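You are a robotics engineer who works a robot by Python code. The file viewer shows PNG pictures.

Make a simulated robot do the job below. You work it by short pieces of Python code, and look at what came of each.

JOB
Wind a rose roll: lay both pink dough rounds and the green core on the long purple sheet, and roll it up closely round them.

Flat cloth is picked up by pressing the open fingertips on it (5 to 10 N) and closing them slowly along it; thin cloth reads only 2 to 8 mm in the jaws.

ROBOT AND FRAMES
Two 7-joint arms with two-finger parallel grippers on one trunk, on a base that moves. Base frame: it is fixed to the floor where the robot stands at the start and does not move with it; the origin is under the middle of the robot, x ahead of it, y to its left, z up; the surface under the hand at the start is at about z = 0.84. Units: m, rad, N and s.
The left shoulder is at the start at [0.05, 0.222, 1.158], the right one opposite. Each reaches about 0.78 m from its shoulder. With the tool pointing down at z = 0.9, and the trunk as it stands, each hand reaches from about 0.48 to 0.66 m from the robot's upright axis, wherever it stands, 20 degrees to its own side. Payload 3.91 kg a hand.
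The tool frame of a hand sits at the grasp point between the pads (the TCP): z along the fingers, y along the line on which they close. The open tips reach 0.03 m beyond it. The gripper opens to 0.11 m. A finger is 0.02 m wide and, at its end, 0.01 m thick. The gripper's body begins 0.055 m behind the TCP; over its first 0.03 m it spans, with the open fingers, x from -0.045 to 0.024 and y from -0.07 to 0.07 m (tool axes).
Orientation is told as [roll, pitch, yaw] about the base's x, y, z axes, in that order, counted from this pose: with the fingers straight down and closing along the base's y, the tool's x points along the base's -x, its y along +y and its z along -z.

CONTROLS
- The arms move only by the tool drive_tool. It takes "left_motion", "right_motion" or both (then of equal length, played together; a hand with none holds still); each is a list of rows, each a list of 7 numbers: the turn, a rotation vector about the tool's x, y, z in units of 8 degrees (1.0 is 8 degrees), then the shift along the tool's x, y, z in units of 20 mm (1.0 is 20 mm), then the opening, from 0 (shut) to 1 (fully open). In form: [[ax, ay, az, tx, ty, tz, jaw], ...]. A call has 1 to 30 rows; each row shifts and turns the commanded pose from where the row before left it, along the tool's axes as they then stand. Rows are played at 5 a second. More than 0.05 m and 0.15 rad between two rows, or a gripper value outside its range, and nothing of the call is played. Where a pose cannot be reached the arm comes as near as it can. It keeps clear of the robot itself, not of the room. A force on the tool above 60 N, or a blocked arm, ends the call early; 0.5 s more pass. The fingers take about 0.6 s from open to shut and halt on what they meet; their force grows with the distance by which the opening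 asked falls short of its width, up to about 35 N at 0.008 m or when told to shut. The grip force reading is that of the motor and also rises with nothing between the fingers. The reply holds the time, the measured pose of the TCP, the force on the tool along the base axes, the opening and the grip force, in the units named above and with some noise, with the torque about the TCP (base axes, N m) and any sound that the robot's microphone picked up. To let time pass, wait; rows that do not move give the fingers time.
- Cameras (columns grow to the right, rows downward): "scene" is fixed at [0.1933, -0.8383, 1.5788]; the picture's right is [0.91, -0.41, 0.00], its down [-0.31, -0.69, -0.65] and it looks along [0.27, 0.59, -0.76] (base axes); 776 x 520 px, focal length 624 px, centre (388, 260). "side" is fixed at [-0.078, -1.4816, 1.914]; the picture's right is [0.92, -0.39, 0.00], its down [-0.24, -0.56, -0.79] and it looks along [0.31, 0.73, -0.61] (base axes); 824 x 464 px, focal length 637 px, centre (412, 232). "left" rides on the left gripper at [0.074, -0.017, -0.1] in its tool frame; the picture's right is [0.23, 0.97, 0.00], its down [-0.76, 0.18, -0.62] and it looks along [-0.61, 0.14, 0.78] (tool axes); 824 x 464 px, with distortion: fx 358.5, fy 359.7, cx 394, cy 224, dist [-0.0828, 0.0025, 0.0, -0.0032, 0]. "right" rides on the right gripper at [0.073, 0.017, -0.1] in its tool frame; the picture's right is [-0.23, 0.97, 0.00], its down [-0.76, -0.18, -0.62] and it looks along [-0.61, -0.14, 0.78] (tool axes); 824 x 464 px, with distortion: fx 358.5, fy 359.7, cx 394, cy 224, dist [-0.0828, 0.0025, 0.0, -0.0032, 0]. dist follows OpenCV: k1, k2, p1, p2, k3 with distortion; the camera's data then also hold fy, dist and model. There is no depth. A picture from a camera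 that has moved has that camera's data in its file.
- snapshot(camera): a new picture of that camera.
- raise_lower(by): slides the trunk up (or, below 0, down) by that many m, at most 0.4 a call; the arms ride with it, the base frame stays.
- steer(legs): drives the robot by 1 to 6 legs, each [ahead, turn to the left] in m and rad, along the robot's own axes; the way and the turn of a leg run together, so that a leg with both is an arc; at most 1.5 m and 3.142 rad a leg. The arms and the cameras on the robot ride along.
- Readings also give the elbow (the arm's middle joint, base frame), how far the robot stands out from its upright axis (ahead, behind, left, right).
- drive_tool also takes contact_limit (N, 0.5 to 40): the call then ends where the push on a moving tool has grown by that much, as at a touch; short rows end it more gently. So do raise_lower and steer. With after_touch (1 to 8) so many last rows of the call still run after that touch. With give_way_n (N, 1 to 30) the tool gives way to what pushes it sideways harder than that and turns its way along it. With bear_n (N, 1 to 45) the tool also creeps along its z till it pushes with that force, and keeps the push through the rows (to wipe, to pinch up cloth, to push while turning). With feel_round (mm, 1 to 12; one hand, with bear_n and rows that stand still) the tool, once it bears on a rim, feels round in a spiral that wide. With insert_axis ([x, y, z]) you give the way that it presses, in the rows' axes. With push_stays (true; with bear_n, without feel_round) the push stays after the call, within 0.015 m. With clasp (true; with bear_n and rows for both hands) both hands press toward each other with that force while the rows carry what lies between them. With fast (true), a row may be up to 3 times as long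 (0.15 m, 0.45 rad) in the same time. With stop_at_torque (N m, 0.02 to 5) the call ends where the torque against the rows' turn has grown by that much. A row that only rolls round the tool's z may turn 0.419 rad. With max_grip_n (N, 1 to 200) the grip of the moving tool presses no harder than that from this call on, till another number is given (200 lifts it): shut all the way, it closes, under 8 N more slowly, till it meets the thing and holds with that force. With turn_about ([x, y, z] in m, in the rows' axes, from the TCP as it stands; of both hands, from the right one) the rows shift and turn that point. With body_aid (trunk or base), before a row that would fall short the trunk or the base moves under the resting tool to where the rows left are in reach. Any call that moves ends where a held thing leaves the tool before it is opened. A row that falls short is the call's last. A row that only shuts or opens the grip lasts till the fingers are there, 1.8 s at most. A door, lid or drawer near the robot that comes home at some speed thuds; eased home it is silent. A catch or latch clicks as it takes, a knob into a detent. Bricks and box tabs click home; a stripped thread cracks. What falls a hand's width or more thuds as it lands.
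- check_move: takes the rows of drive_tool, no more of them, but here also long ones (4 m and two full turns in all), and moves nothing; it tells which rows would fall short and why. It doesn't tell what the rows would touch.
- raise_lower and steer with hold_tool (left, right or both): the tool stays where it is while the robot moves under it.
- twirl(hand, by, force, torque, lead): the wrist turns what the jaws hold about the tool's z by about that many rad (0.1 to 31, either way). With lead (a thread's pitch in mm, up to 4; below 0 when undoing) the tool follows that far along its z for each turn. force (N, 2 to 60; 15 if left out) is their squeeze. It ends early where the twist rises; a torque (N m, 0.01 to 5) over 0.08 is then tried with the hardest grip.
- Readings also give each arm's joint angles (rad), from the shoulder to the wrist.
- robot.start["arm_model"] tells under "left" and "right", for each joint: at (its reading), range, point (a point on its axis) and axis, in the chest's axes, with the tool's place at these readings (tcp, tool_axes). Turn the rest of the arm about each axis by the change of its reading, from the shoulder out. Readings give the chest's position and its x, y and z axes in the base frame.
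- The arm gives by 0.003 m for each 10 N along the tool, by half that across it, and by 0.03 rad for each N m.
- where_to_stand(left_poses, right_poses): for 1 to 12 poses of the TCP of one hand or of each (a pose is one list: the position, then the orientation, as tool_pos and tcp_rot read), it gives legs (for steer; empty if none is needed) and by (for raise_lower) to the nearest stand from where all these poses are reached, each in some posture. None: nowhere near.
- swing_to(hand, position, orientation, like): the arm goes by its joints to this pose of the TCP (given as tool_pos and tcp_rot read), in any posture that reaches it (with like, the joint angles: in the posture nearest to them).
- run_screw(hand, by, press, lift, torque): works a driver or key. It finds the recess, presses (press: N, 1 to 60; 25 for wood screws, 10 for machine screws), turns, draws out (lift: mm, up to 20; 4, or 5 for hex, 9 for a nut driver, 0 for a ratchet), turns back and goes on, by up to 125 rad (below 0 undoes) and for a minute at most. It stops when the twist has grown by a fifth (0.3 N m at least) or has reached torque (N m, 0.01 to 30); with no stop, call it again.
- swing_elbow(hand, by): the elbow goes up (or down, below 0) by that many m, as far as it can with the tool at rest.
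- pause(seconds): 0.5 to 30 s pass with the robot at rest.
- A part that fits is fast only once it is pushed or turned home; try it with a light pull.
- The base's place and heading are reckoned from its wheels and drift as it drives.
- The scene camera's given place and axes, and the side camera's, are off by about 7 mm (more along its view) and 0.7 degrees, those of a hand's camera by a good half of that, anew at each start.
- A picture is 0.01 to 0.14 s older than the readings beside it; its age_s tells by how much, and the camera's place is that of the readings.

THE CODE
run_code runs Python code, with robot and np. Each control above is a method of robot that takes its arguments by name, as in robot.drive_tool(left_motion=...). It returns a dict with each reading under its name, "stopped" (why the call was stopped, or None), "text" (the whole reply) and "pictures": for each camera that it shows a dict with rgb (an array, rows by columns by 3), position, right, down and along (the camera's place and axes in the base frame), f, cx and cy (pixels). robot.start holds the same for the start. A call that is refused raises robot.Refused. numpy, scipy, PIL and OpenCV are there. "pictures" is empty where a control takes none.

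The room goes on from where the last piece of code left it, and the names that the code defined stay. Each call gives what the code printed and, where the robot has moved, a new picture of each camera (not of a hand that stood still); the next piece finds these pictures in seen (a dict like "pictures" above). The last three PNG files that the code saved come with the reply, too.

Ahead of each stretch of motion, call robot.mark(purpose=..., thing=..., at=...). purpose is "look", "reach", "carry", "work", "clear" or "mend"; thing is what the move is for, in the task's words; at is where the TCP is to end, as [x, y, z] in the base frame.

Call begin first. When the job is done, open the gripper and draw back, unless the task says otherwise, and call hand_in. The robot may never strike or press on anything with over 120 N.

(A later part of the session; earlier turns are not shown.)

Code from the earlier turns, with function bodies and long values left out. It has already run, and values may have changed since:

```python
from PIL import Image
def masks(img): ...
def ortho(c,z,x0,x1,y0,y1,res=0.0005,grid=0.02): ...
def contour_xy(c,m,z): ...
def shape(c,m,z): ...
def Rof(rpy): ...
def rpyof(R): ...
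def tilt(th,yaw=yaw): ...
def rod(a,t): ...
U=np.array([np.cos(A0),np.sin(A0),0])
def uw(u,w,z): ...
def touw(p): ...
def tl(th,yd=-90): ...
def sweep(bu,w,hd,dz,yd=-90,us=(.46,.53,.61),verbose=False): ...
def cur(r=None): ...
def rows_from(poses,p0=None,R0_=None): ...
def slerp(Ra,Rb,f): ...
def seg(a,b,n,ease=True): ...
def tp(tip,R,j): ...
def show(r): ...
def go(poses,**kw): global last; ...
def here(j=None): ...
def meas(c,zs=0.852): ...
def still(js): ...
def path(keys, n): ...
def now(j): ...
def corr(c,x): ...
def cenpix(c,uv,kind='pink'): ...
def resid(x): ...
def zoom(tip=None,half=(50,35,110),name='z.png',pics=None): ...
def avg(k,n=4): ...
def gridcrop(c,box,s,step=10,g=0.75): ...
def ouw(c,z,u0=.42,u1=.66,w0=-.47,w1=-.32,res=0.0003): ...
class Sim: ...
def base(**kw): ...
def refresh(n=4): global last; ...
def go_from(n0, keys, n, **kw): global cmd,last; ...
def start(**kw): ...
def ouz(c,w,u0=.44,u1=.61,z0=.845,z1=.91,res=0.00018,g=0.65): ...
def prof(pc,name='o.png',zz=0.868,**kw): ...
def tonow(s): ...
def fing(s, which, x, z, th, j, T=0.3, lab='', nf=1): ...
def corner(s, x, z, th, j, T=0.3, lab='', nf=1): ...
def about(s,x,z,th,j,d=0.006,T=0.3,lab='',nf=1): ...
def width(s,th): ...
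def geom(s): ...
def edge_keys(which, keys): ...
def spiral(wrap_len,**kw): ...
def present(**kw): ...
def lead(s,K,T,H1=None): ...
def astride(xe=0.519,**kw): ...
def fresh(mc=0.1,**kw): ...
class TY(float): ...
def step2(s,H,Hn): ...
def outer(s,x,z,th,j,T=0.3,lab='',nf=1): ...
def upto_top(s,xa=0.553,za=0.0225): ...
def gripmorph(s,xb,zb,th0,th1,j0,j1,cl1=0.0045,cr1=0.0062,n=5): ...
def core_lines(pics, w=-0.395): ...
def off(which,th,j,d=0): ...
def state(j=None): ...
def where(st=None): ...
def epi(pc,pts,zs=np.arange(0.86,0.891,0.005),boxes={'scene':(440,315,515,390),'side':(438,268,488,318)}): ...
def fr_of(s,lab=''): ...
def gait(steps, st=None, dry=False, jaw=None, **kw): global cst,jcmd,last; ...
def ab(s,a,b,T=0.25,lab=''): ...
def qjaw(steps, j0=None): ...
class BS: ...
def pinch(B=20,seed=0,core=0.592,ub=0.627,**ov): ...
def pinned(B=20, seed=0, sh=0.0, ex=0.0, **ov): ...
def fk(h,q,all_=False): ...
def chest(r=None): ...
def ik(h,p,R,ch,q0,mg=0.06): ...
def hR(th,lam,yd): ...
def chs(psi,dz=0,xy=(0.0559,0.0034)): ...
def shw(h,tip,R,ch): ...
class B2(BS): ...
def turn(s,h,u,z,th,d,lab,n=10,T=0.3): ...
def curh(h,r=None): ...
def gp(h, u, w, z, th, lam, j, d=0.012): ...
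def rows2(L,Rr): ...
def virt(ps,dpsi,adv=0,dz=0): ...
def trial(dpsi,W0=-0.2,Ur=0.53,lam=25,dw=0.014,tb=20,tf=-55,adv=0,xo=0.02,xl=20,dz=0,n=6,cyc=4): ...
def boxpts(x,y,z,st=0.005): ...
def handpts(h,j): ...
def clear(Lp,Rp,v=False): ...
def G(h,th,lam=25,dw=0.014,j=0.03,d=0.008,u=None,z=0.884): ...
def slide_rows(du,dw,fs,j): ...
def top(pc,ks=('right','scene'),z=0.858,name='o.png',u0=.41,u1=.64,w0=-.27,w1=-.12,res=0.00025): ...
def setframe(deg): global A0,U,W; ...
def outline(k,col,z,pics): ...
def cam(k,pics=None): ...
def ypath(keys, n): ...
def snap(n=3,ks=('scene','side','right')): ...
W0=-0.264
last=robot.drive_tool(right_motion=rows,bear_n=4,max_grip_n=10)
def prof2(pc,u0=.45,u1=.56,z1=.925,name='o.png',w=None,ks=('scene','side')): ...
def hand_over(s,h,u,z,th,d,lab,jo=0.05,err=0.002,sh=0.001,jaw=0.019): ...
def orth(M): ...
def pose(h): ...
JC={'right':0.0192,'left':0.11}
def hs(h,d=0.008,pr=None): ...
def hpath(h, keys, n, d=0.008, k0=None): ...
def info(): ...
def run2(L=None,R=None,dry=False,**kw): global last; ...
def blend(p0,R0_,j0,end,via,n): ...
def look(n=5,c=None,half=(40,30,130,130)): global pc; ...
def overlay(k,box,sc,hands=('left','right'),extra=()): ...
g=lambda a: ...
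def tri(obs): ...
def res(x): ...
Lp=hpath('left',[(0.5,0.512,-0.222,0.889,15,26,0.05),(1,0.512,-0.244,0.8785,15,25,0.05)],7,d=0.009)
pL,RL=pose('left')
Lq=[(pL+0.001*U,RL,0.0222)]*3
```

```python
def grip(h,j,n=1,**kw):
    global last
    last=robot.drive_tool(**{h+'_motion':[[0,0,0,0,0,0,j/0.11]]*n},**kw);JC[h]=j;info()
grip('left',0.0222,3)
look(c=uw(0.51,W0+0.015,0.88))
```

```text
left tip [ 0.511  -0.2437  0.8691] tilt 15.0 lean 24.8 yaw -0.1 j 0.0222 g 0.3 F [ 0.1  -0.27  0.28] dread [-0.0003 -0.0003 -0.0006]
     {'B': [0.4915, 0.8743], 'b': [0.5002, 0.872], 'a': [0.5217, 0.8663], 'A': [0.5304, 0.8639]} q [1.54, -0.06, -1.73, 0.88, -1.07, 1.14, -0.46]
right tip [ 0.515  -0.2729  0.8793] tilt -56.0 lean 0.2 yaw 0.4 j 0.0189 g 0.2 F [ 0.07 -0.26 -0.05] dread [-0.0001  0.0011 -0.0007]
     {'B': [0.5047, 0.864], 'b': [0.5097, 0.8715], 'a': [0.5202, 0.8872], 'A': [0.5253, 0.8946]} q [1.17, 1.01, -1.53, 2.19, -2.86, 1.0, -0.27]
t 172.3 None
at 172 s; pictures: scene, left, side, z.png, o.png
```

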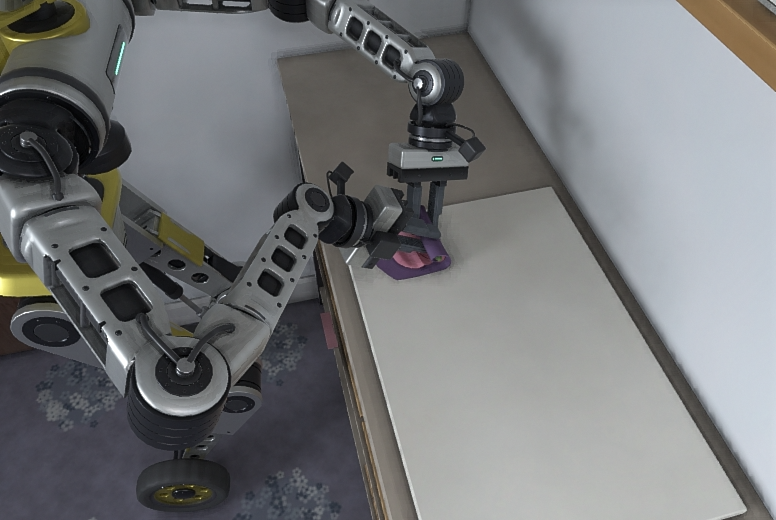

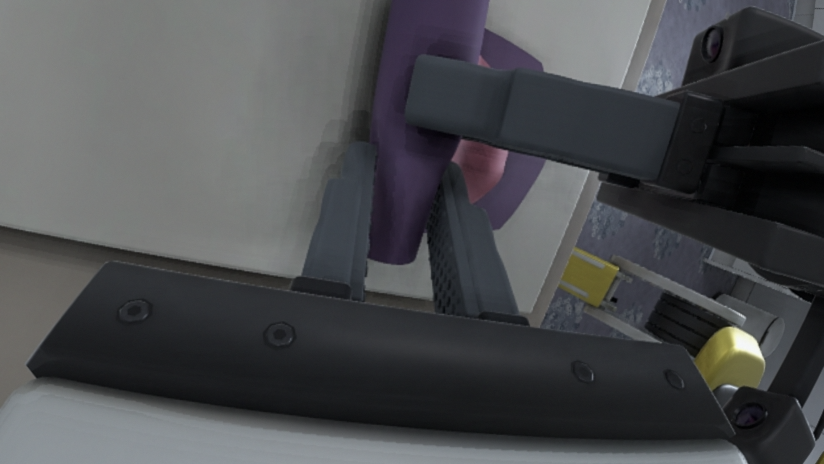

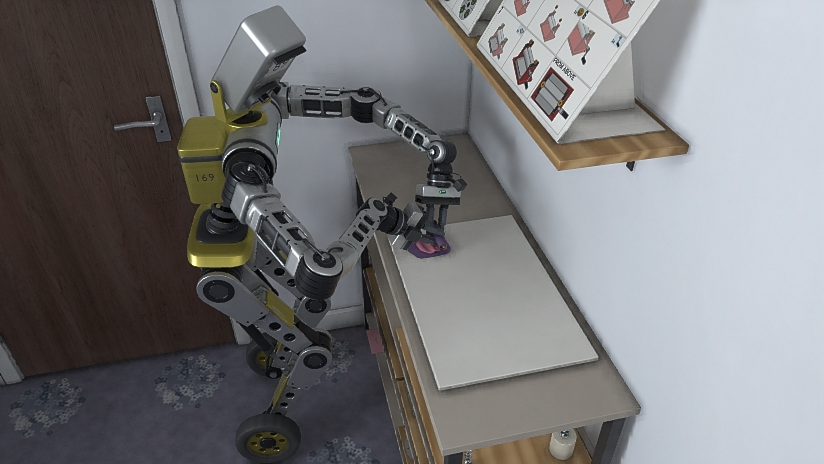

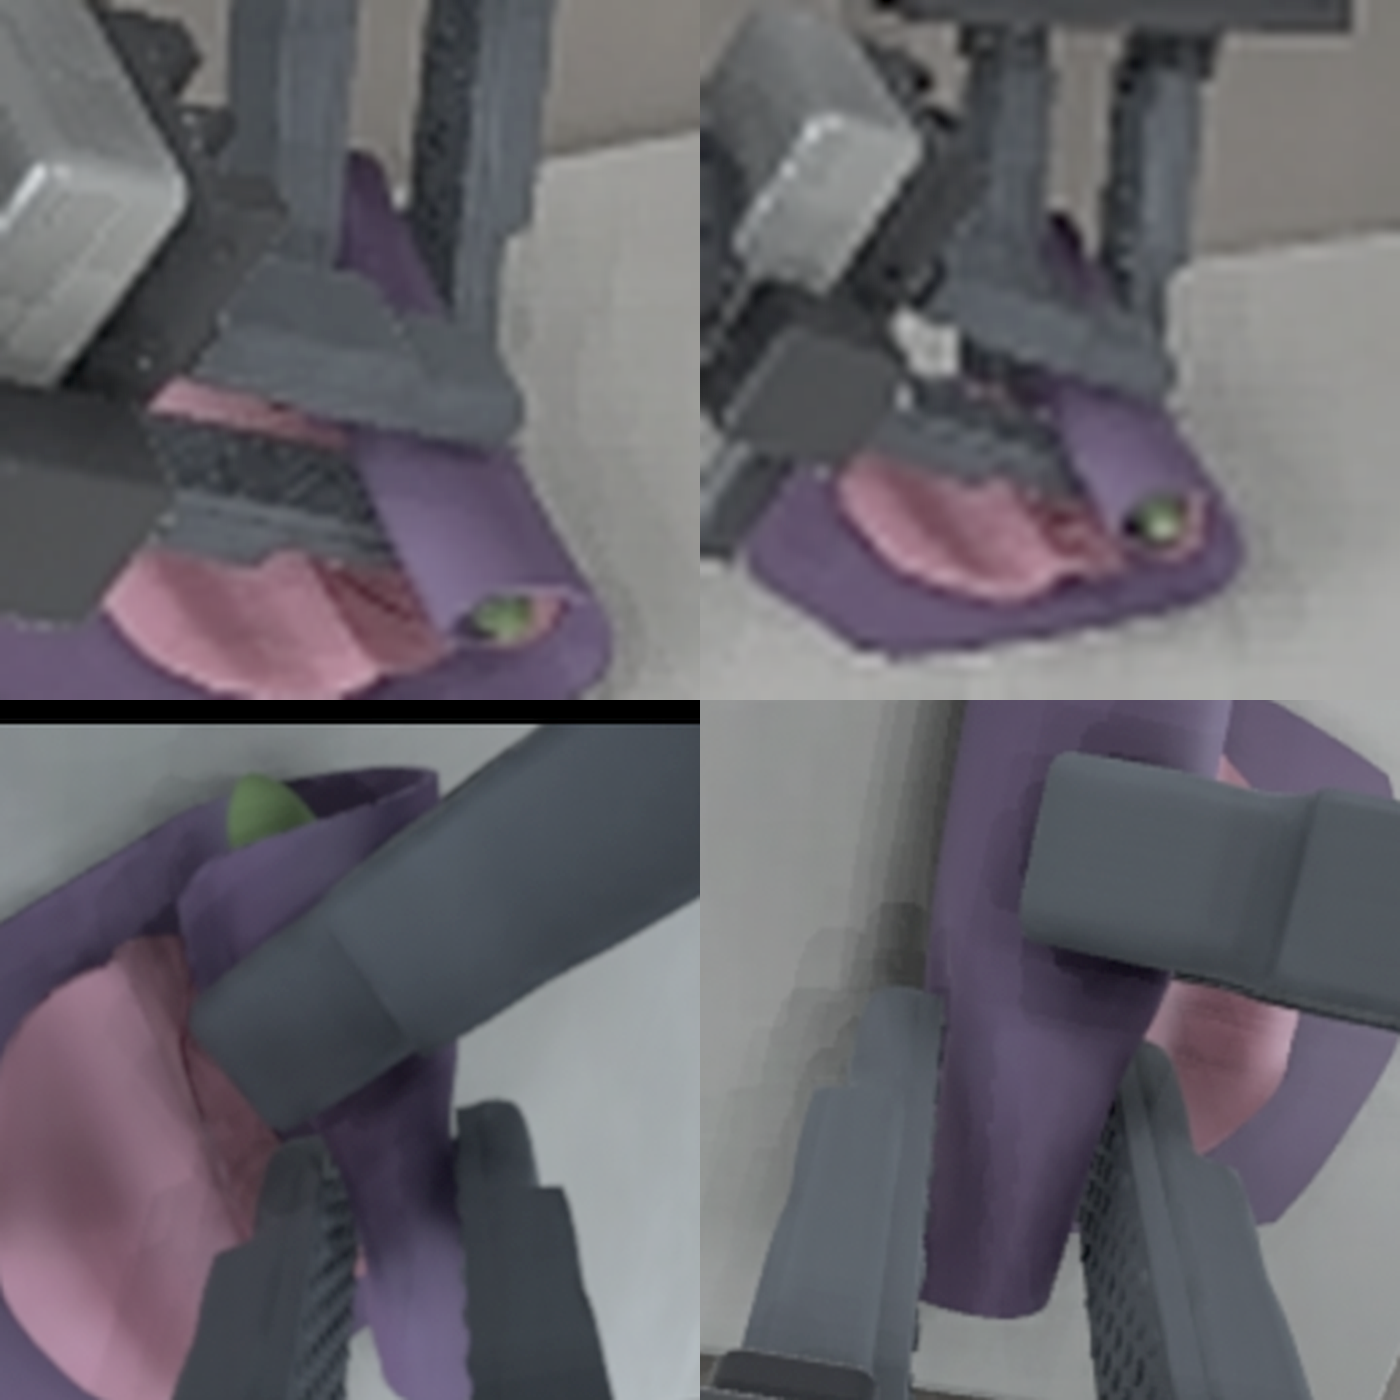

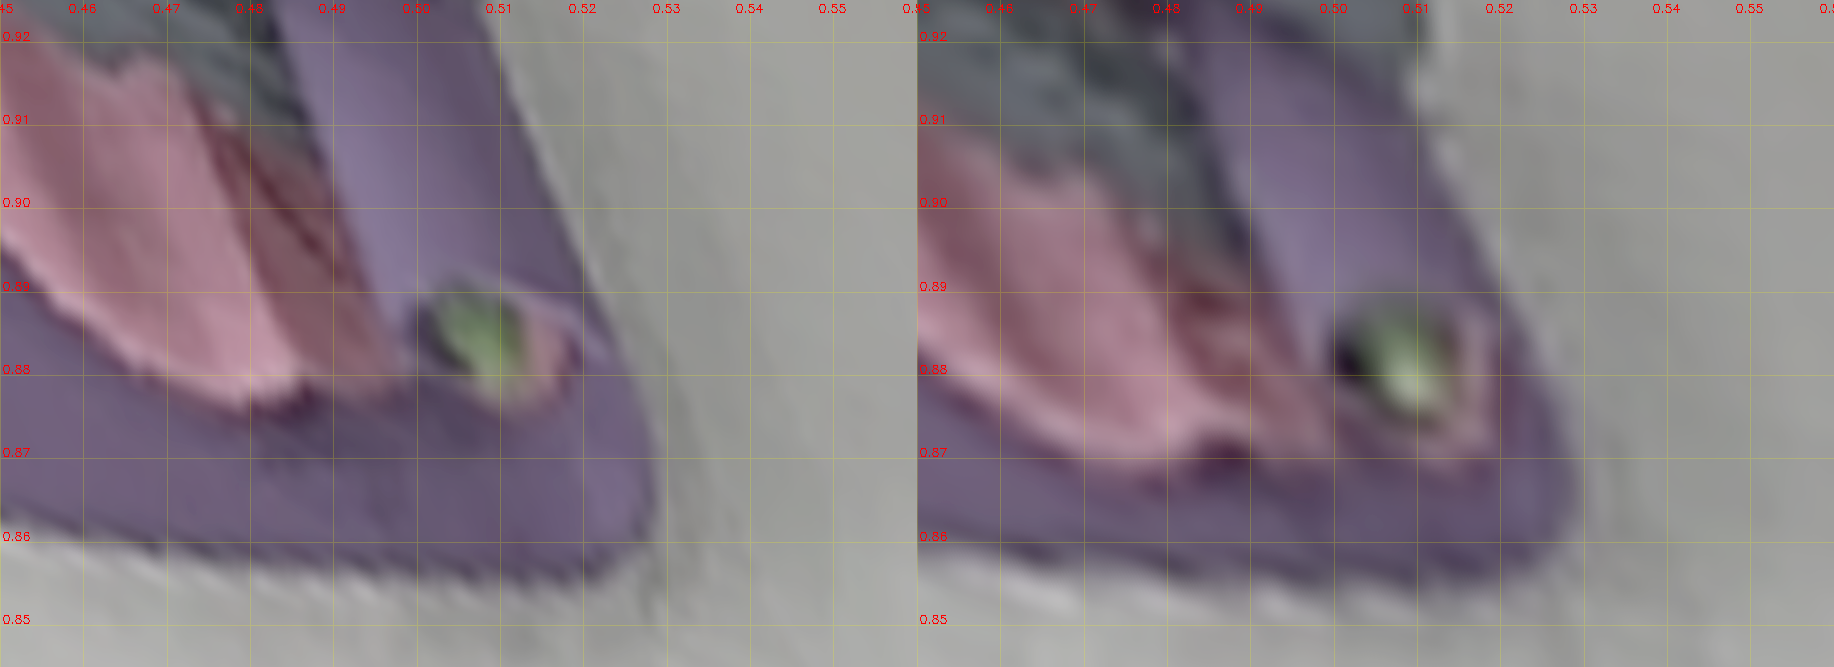

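```python
grip('left',0.0188,2)
look(c=uw(0.51,W0+0.015,0.88))
Image.fromarray(overlay('right',(240,0,480,220),5,hands=())).save('a.png')
```

```text
left tip [ 0.5111 -0.2436  0.8693] tilt 15.0 lean 24.8 yaw -0.1 j 0.0186 g 1.0 F [ 0.33 -0.13  0.36] dread [-0.0004 -0.0004 -0.0006]
     {'B': [0.4934, 0.8741], 'b': [0.5021, 0.8717], 'a': [0.5201, 0.8669], 'A': [0.5288, 0.8646]} q [1.54, -0.06, -1.73, 0.88, -1.07, 1.14, -0.46]
right tip [ 0.515  -0.2729  0.8793] tilt -56.0 lean 0.2 yaw 0.4 j 0.019 g 0.3 F [0.35 0.27 0.15] dread [-0.0001  0.0011 -0.0007]
     {'B': [0.5046, 0.864], 'b': [0.5096, 0.8715], 'a': [0.5203, 0.8872], 'A': [0.5253, 0.8947]} q [1.17, 1.01, -1.53, 2.19, -2.86, 1.0, -0.27]
t 173.2 None
at 173 s; pictures: scene, left, side, z.png, o.png, a.png
```

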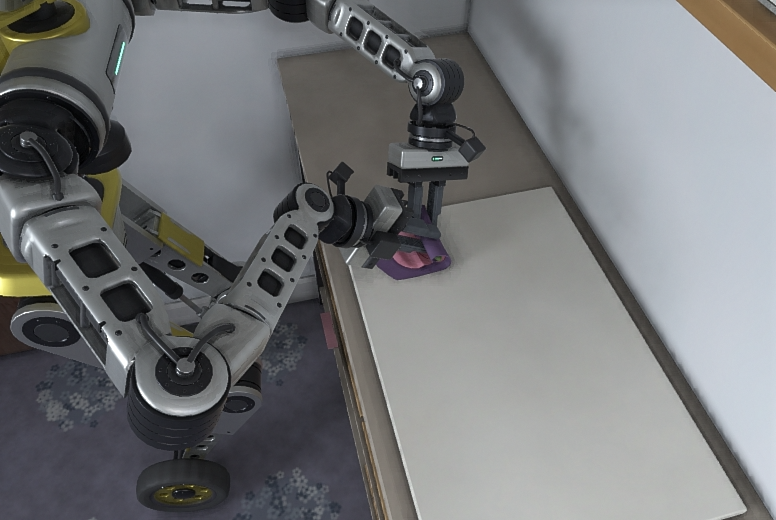

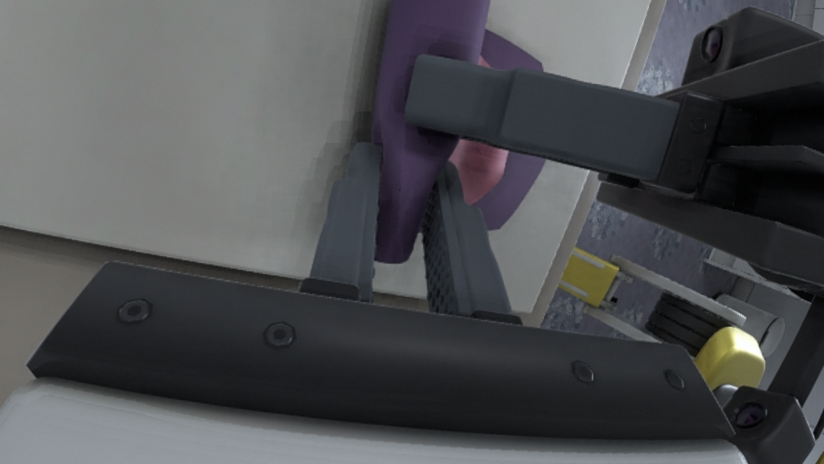

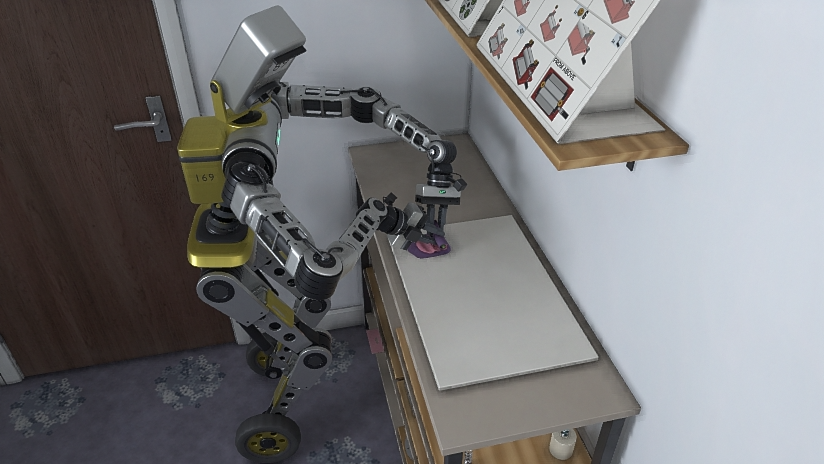

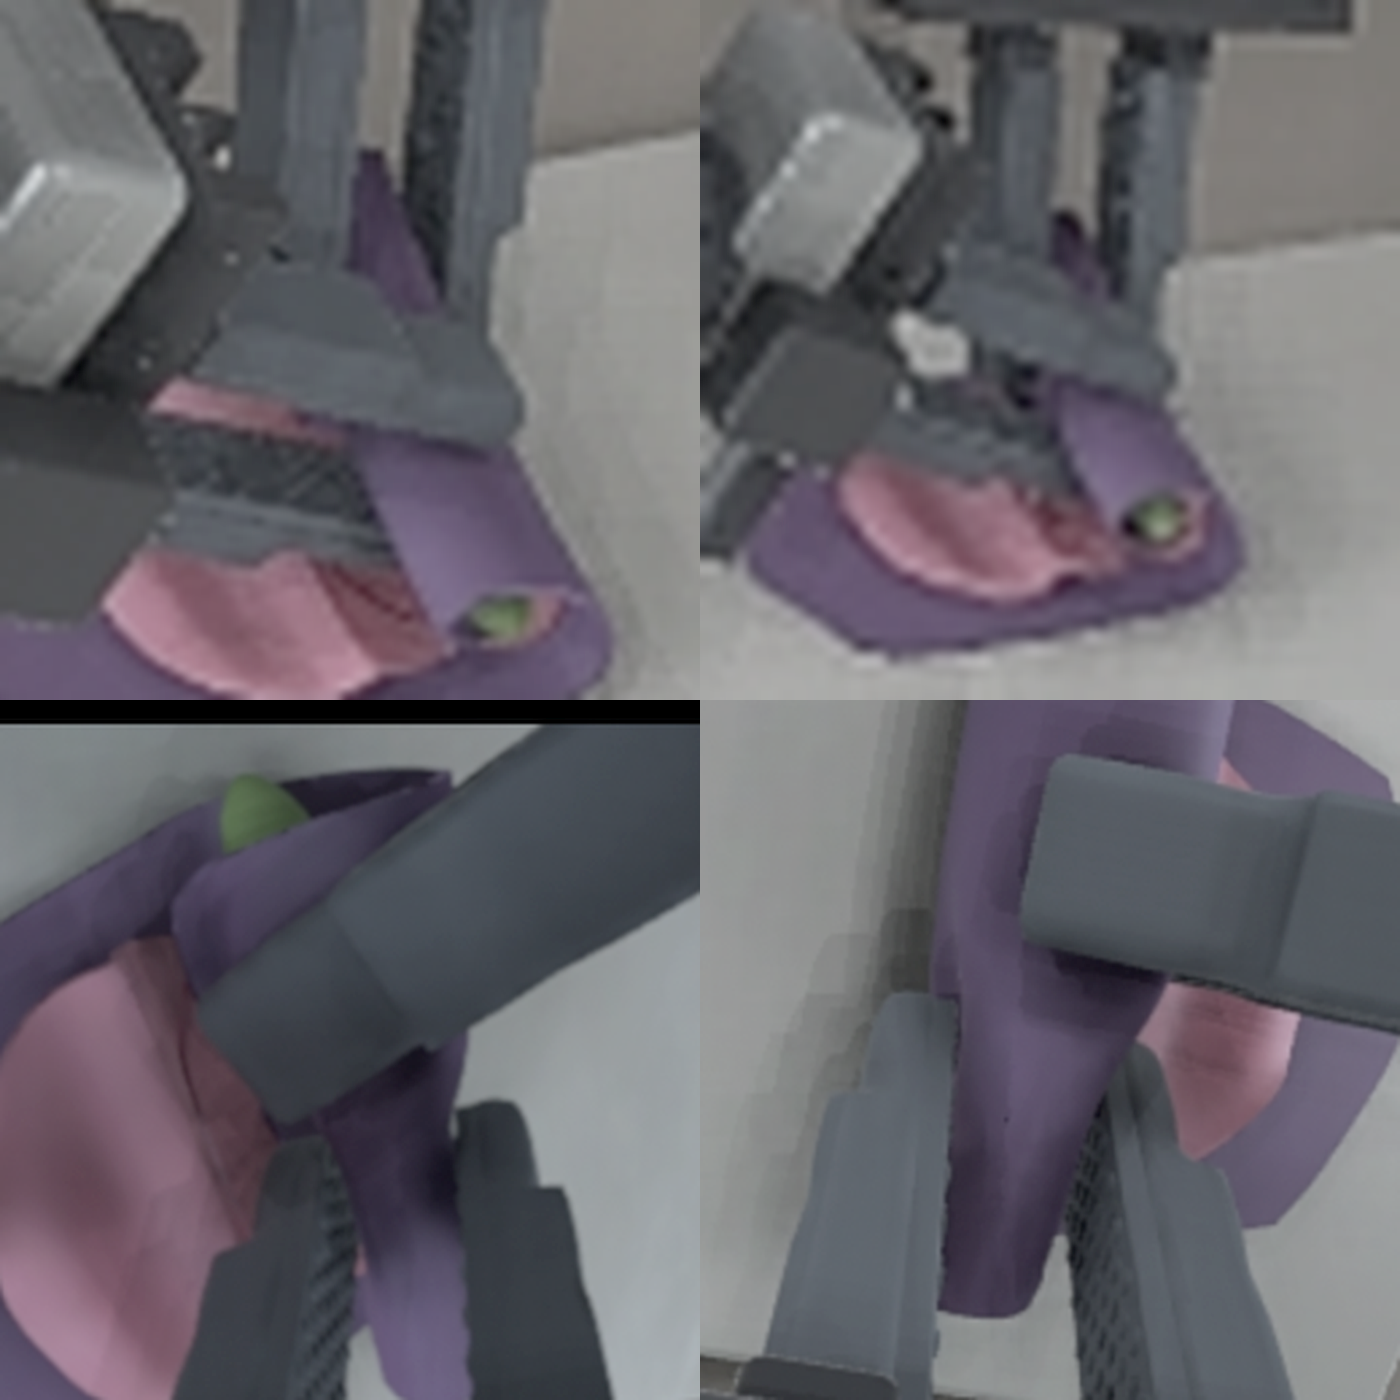

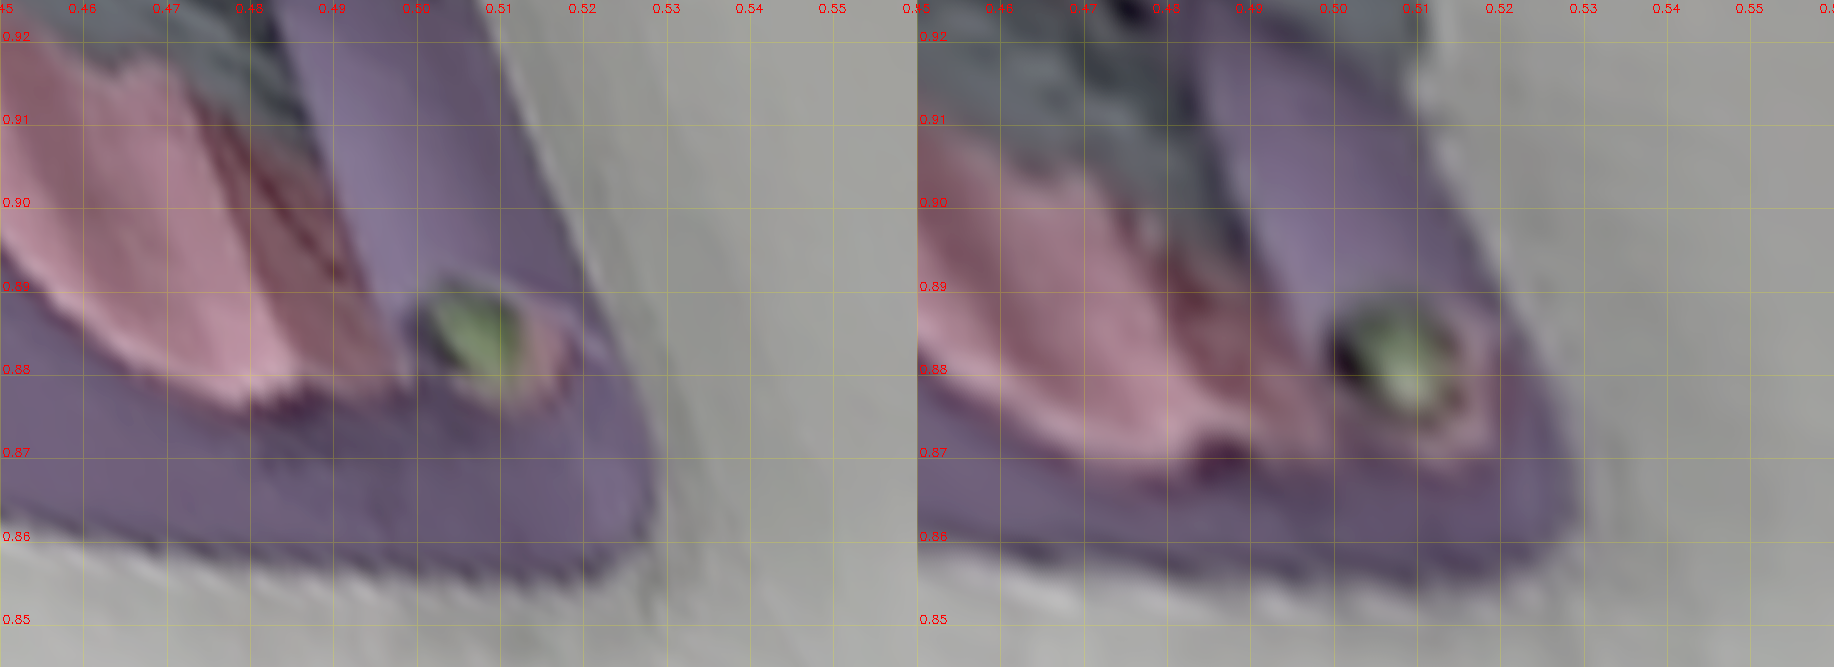

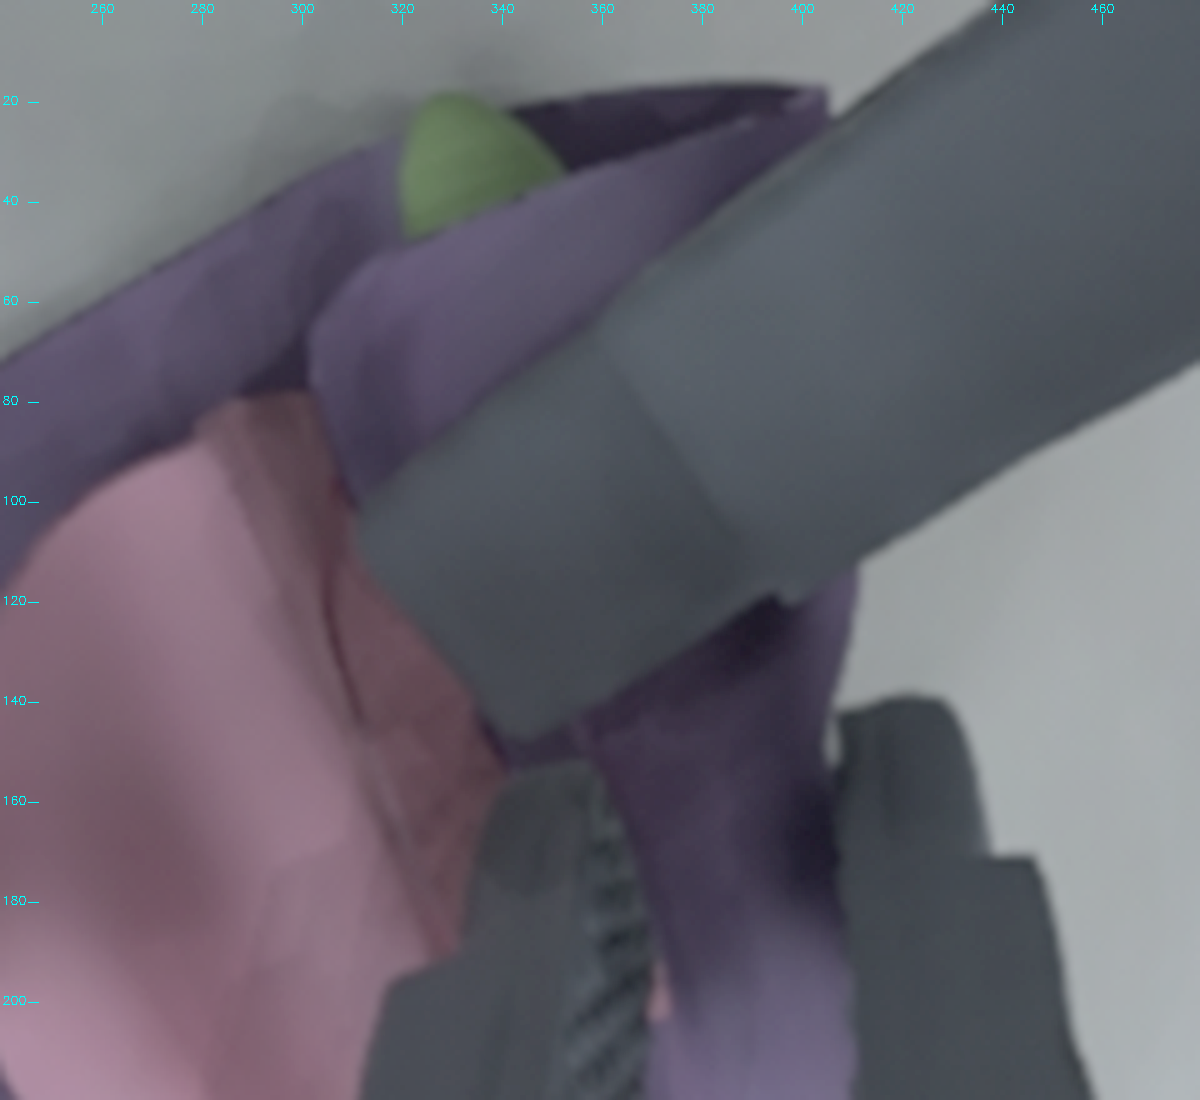

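```python
k=hs('right');print(k)
ax=np.array([np.sin(np.radians(-56)),np.cos(np.radians(-56))]);ey=np.array([np.cos(np.radians(56)),np.sin(np.radians(56))])
c1=k[[0,2]]+0.001*ey;c2=c1+0.012*ax+0.001*ey;c3=c1+0.026*ax+0.005*ey
Rp=hpath('right',[(2,c1[0],k[1],c1[1],-55.8,0.2,0.0245),(5,c2[0],k[1]-0.002,c2[1],-55,1,0.0245),(8,c3[0],k[1]-0.012,c3[1],-50,6,0.030)],8)
print([round(p[2],4) for p in Rp]);run2(R=Rp,dry=True)
```

```text
[  0.5083  -0.2729   0.8838 -56.0294   0.175    0.0192]
[np.float64(0.0245), np.float64(0.0245), np.float64(0.0245), np.float64(0.0245), np.float64(0.0245), np.float64(0.0245), np.float64(0.0245), np.float64(0.03)]
closest 0 [(0.0075, 'L fingers', 'R fingers'), (0.0119, 'L body', 'R body')] end [(0.0252, 'L fingers', 'R fingers'), (0.0364, 'L body', 'R body')] lowest body/finger L [0.9128 0.8603] R [0.8691 0.8611]
largest step [np.float64(3.2)] [np.float64(0.0078)]
every row is in reach
at 173 s; pictures: scene, side
```

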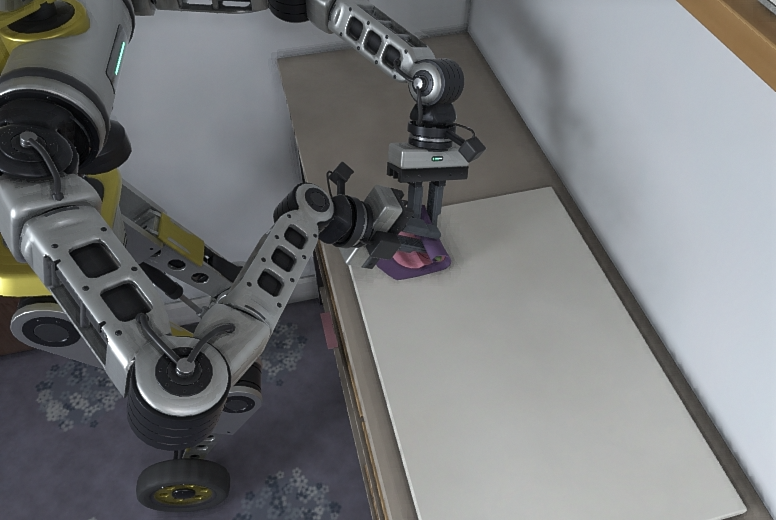

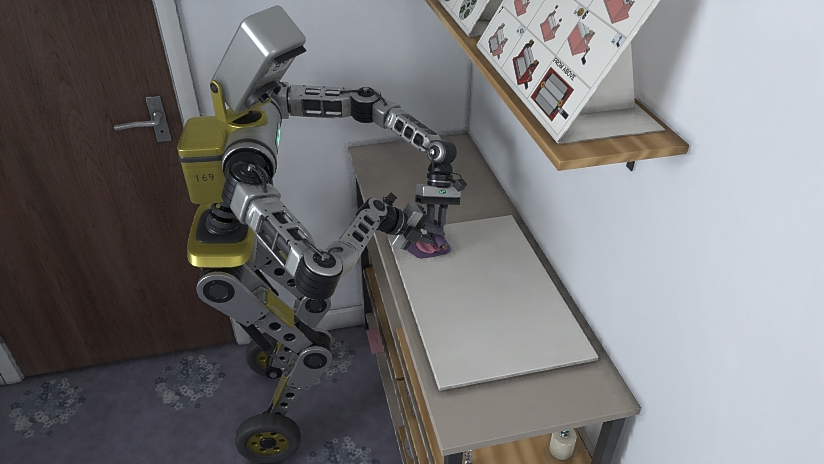

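```python
robot.mark(purpose='clear',thing='purple sheet',at=[float(x) for x in Rp[-1][0]])
run2(R=Rp[:2])
look(c=uw(0.51,W0+0.005,0.88))
```

```text
left tip [ 0.5111 -0.2436  0.8693] tilt 15.0 lean 24.8 yaw -0.1 j 0.0185 g 0.5 F [-0.18 -0.41  0.4 ] dread [-0.0003 -0.0004 -0.0005]
     {'B': [0.4935, 0.874], 'b': [0.5021, 0.8717], 'a': [0.52, 0.8669], 'A': [0.5287, 0.8646]} q [1.54, -0.06, -1.73, 0.88, -1.07, 1.14, -0.46]
right tip [ 0.5146 -0.2741  0.8809] tilt -55.8 lean -0.1 yaw -0.2 j 0.0243 g 0.1 F [-0.25  0.99  0.3 ] dread [0.0001 0.0005 0.    ]
     {'B': [0.5027, 0.8634], 'b': [0.5078, 0.8709], 'a': [0.5214, 0.891], 'A': [0.5265, 0.8984]} q [1.18, 1.01, -1.53, 2.19, -2.84, 1.0, -0.27]
t 174.0 None
at 174 s; pictures: scene, right, side, z.png, o.png
```

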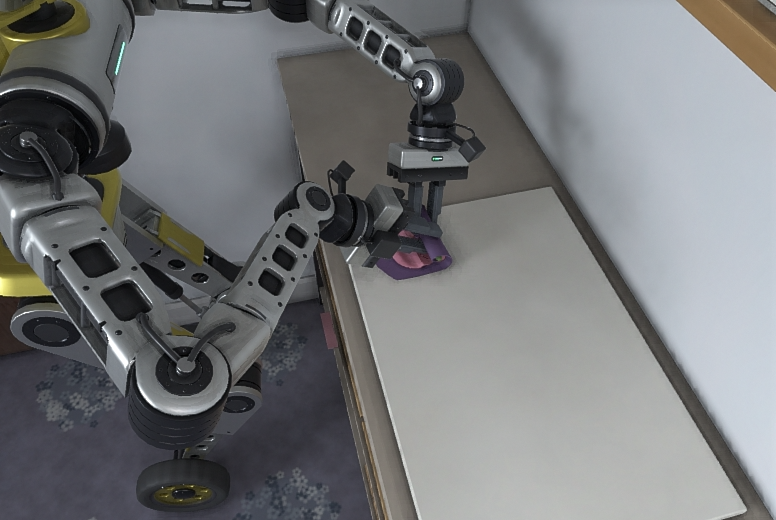

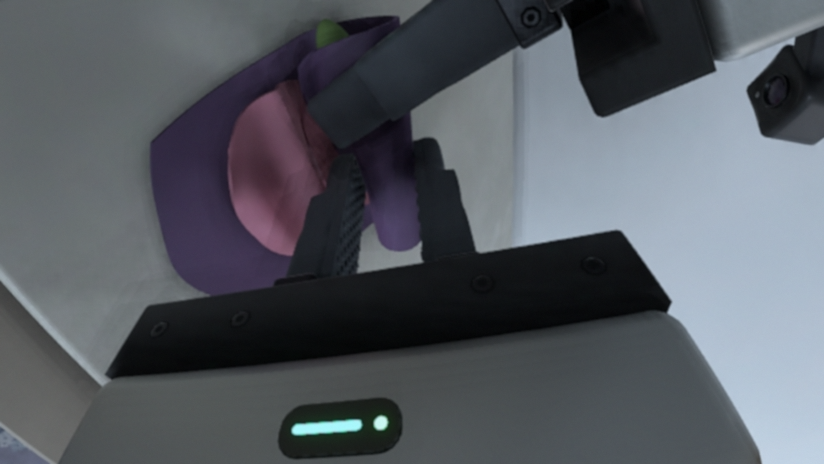

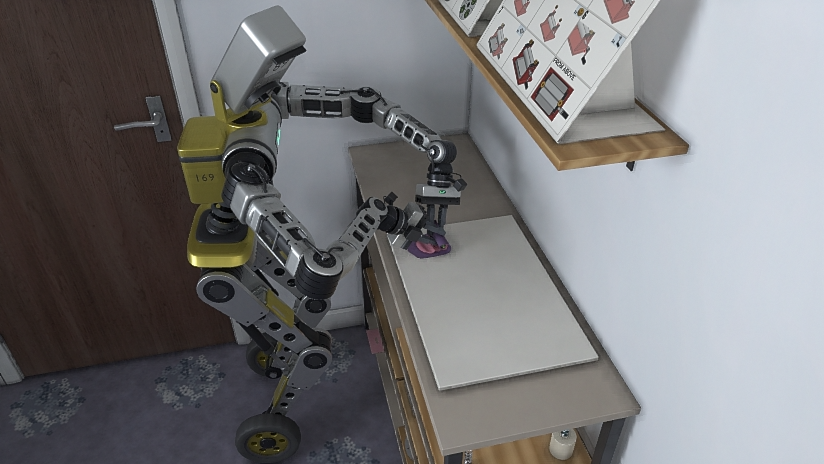

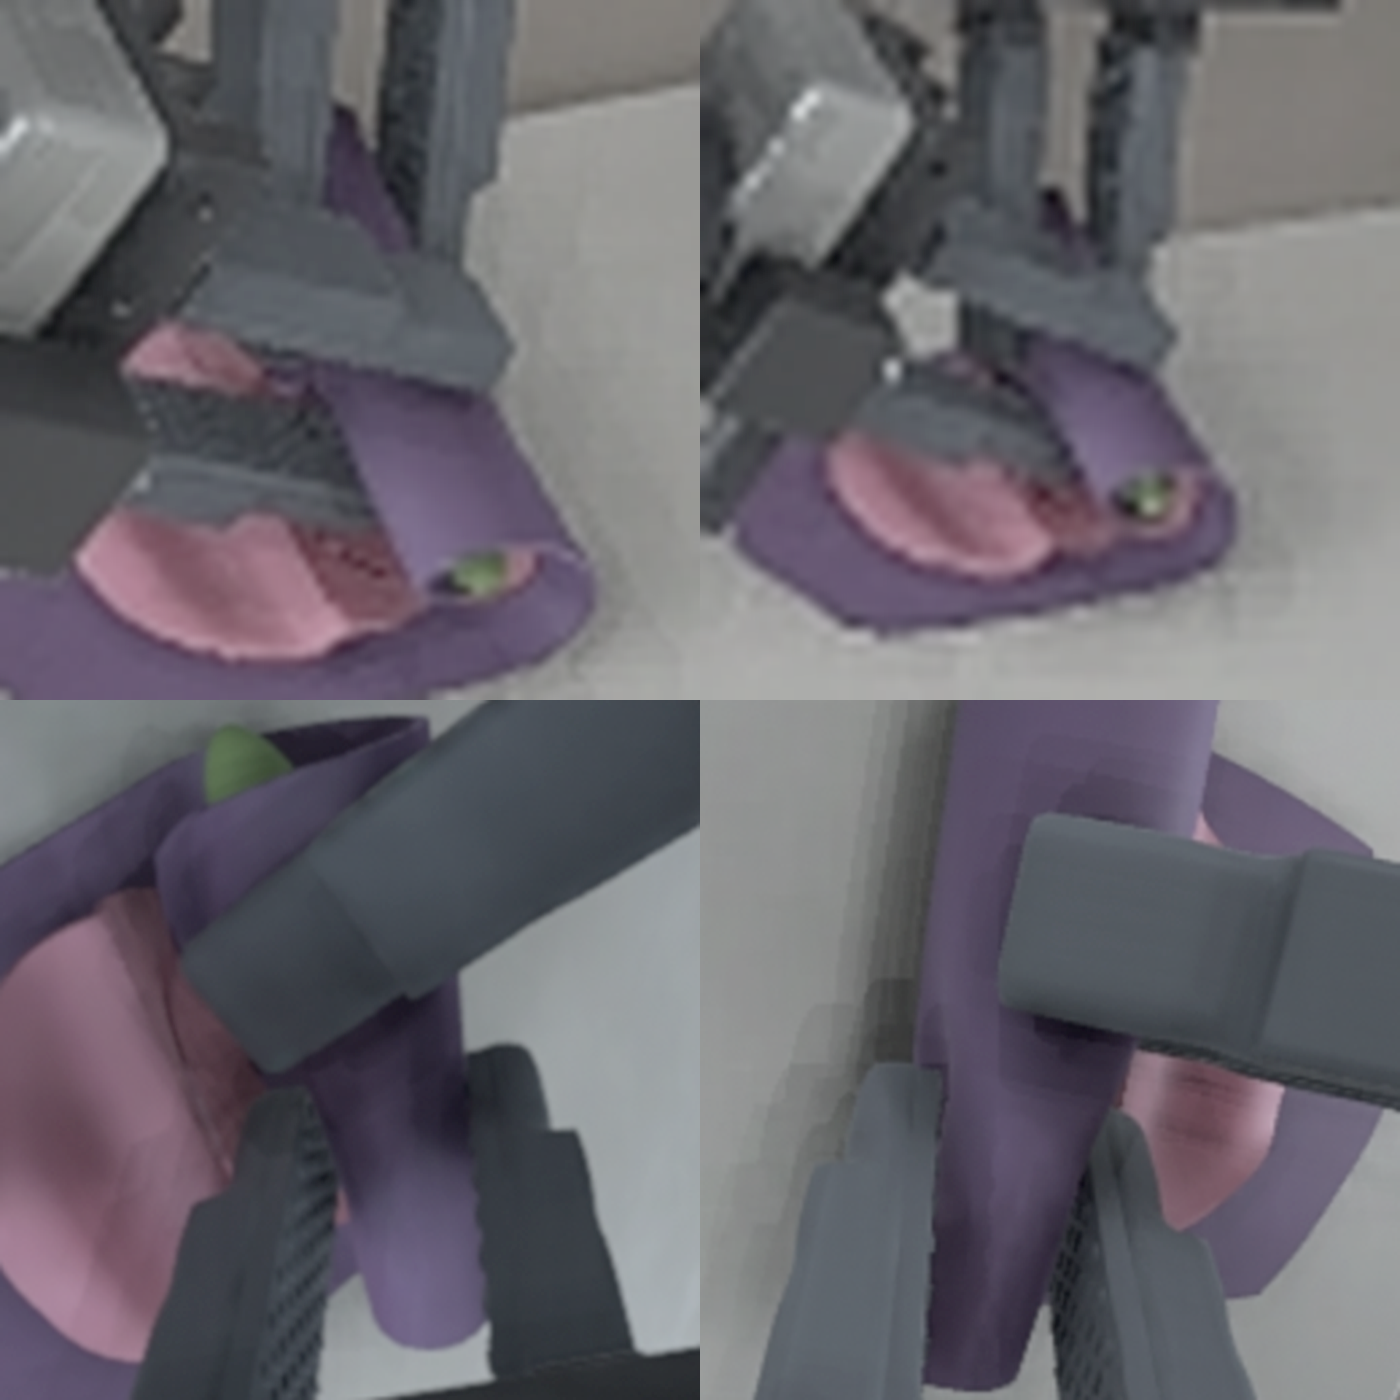

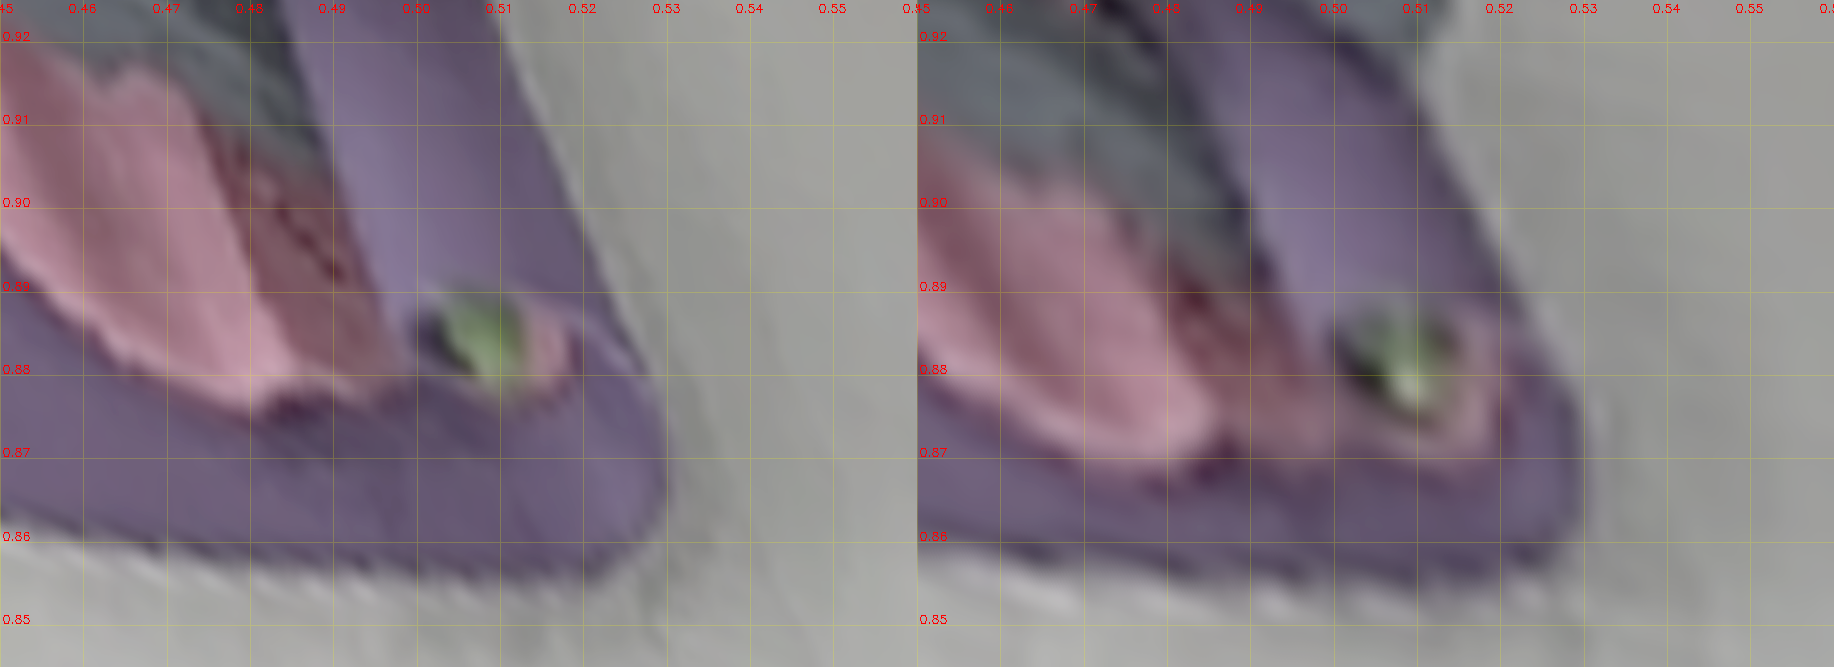

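```python
r=robot.snapshot(camera='left');print([k for k in r if k!='pictures']);print(r['text'][:600])
Image.fromarray(overlay('right',(240,0,480,260),5,hands=())).save('a.png')
Image.fromarray(overlay('left',(320,0,560,280),5,hands=())).save('b.png')
```

```text
['stopped', 'text', 'taken']
taken
at 174 s; pictures: a.png, b.png
```

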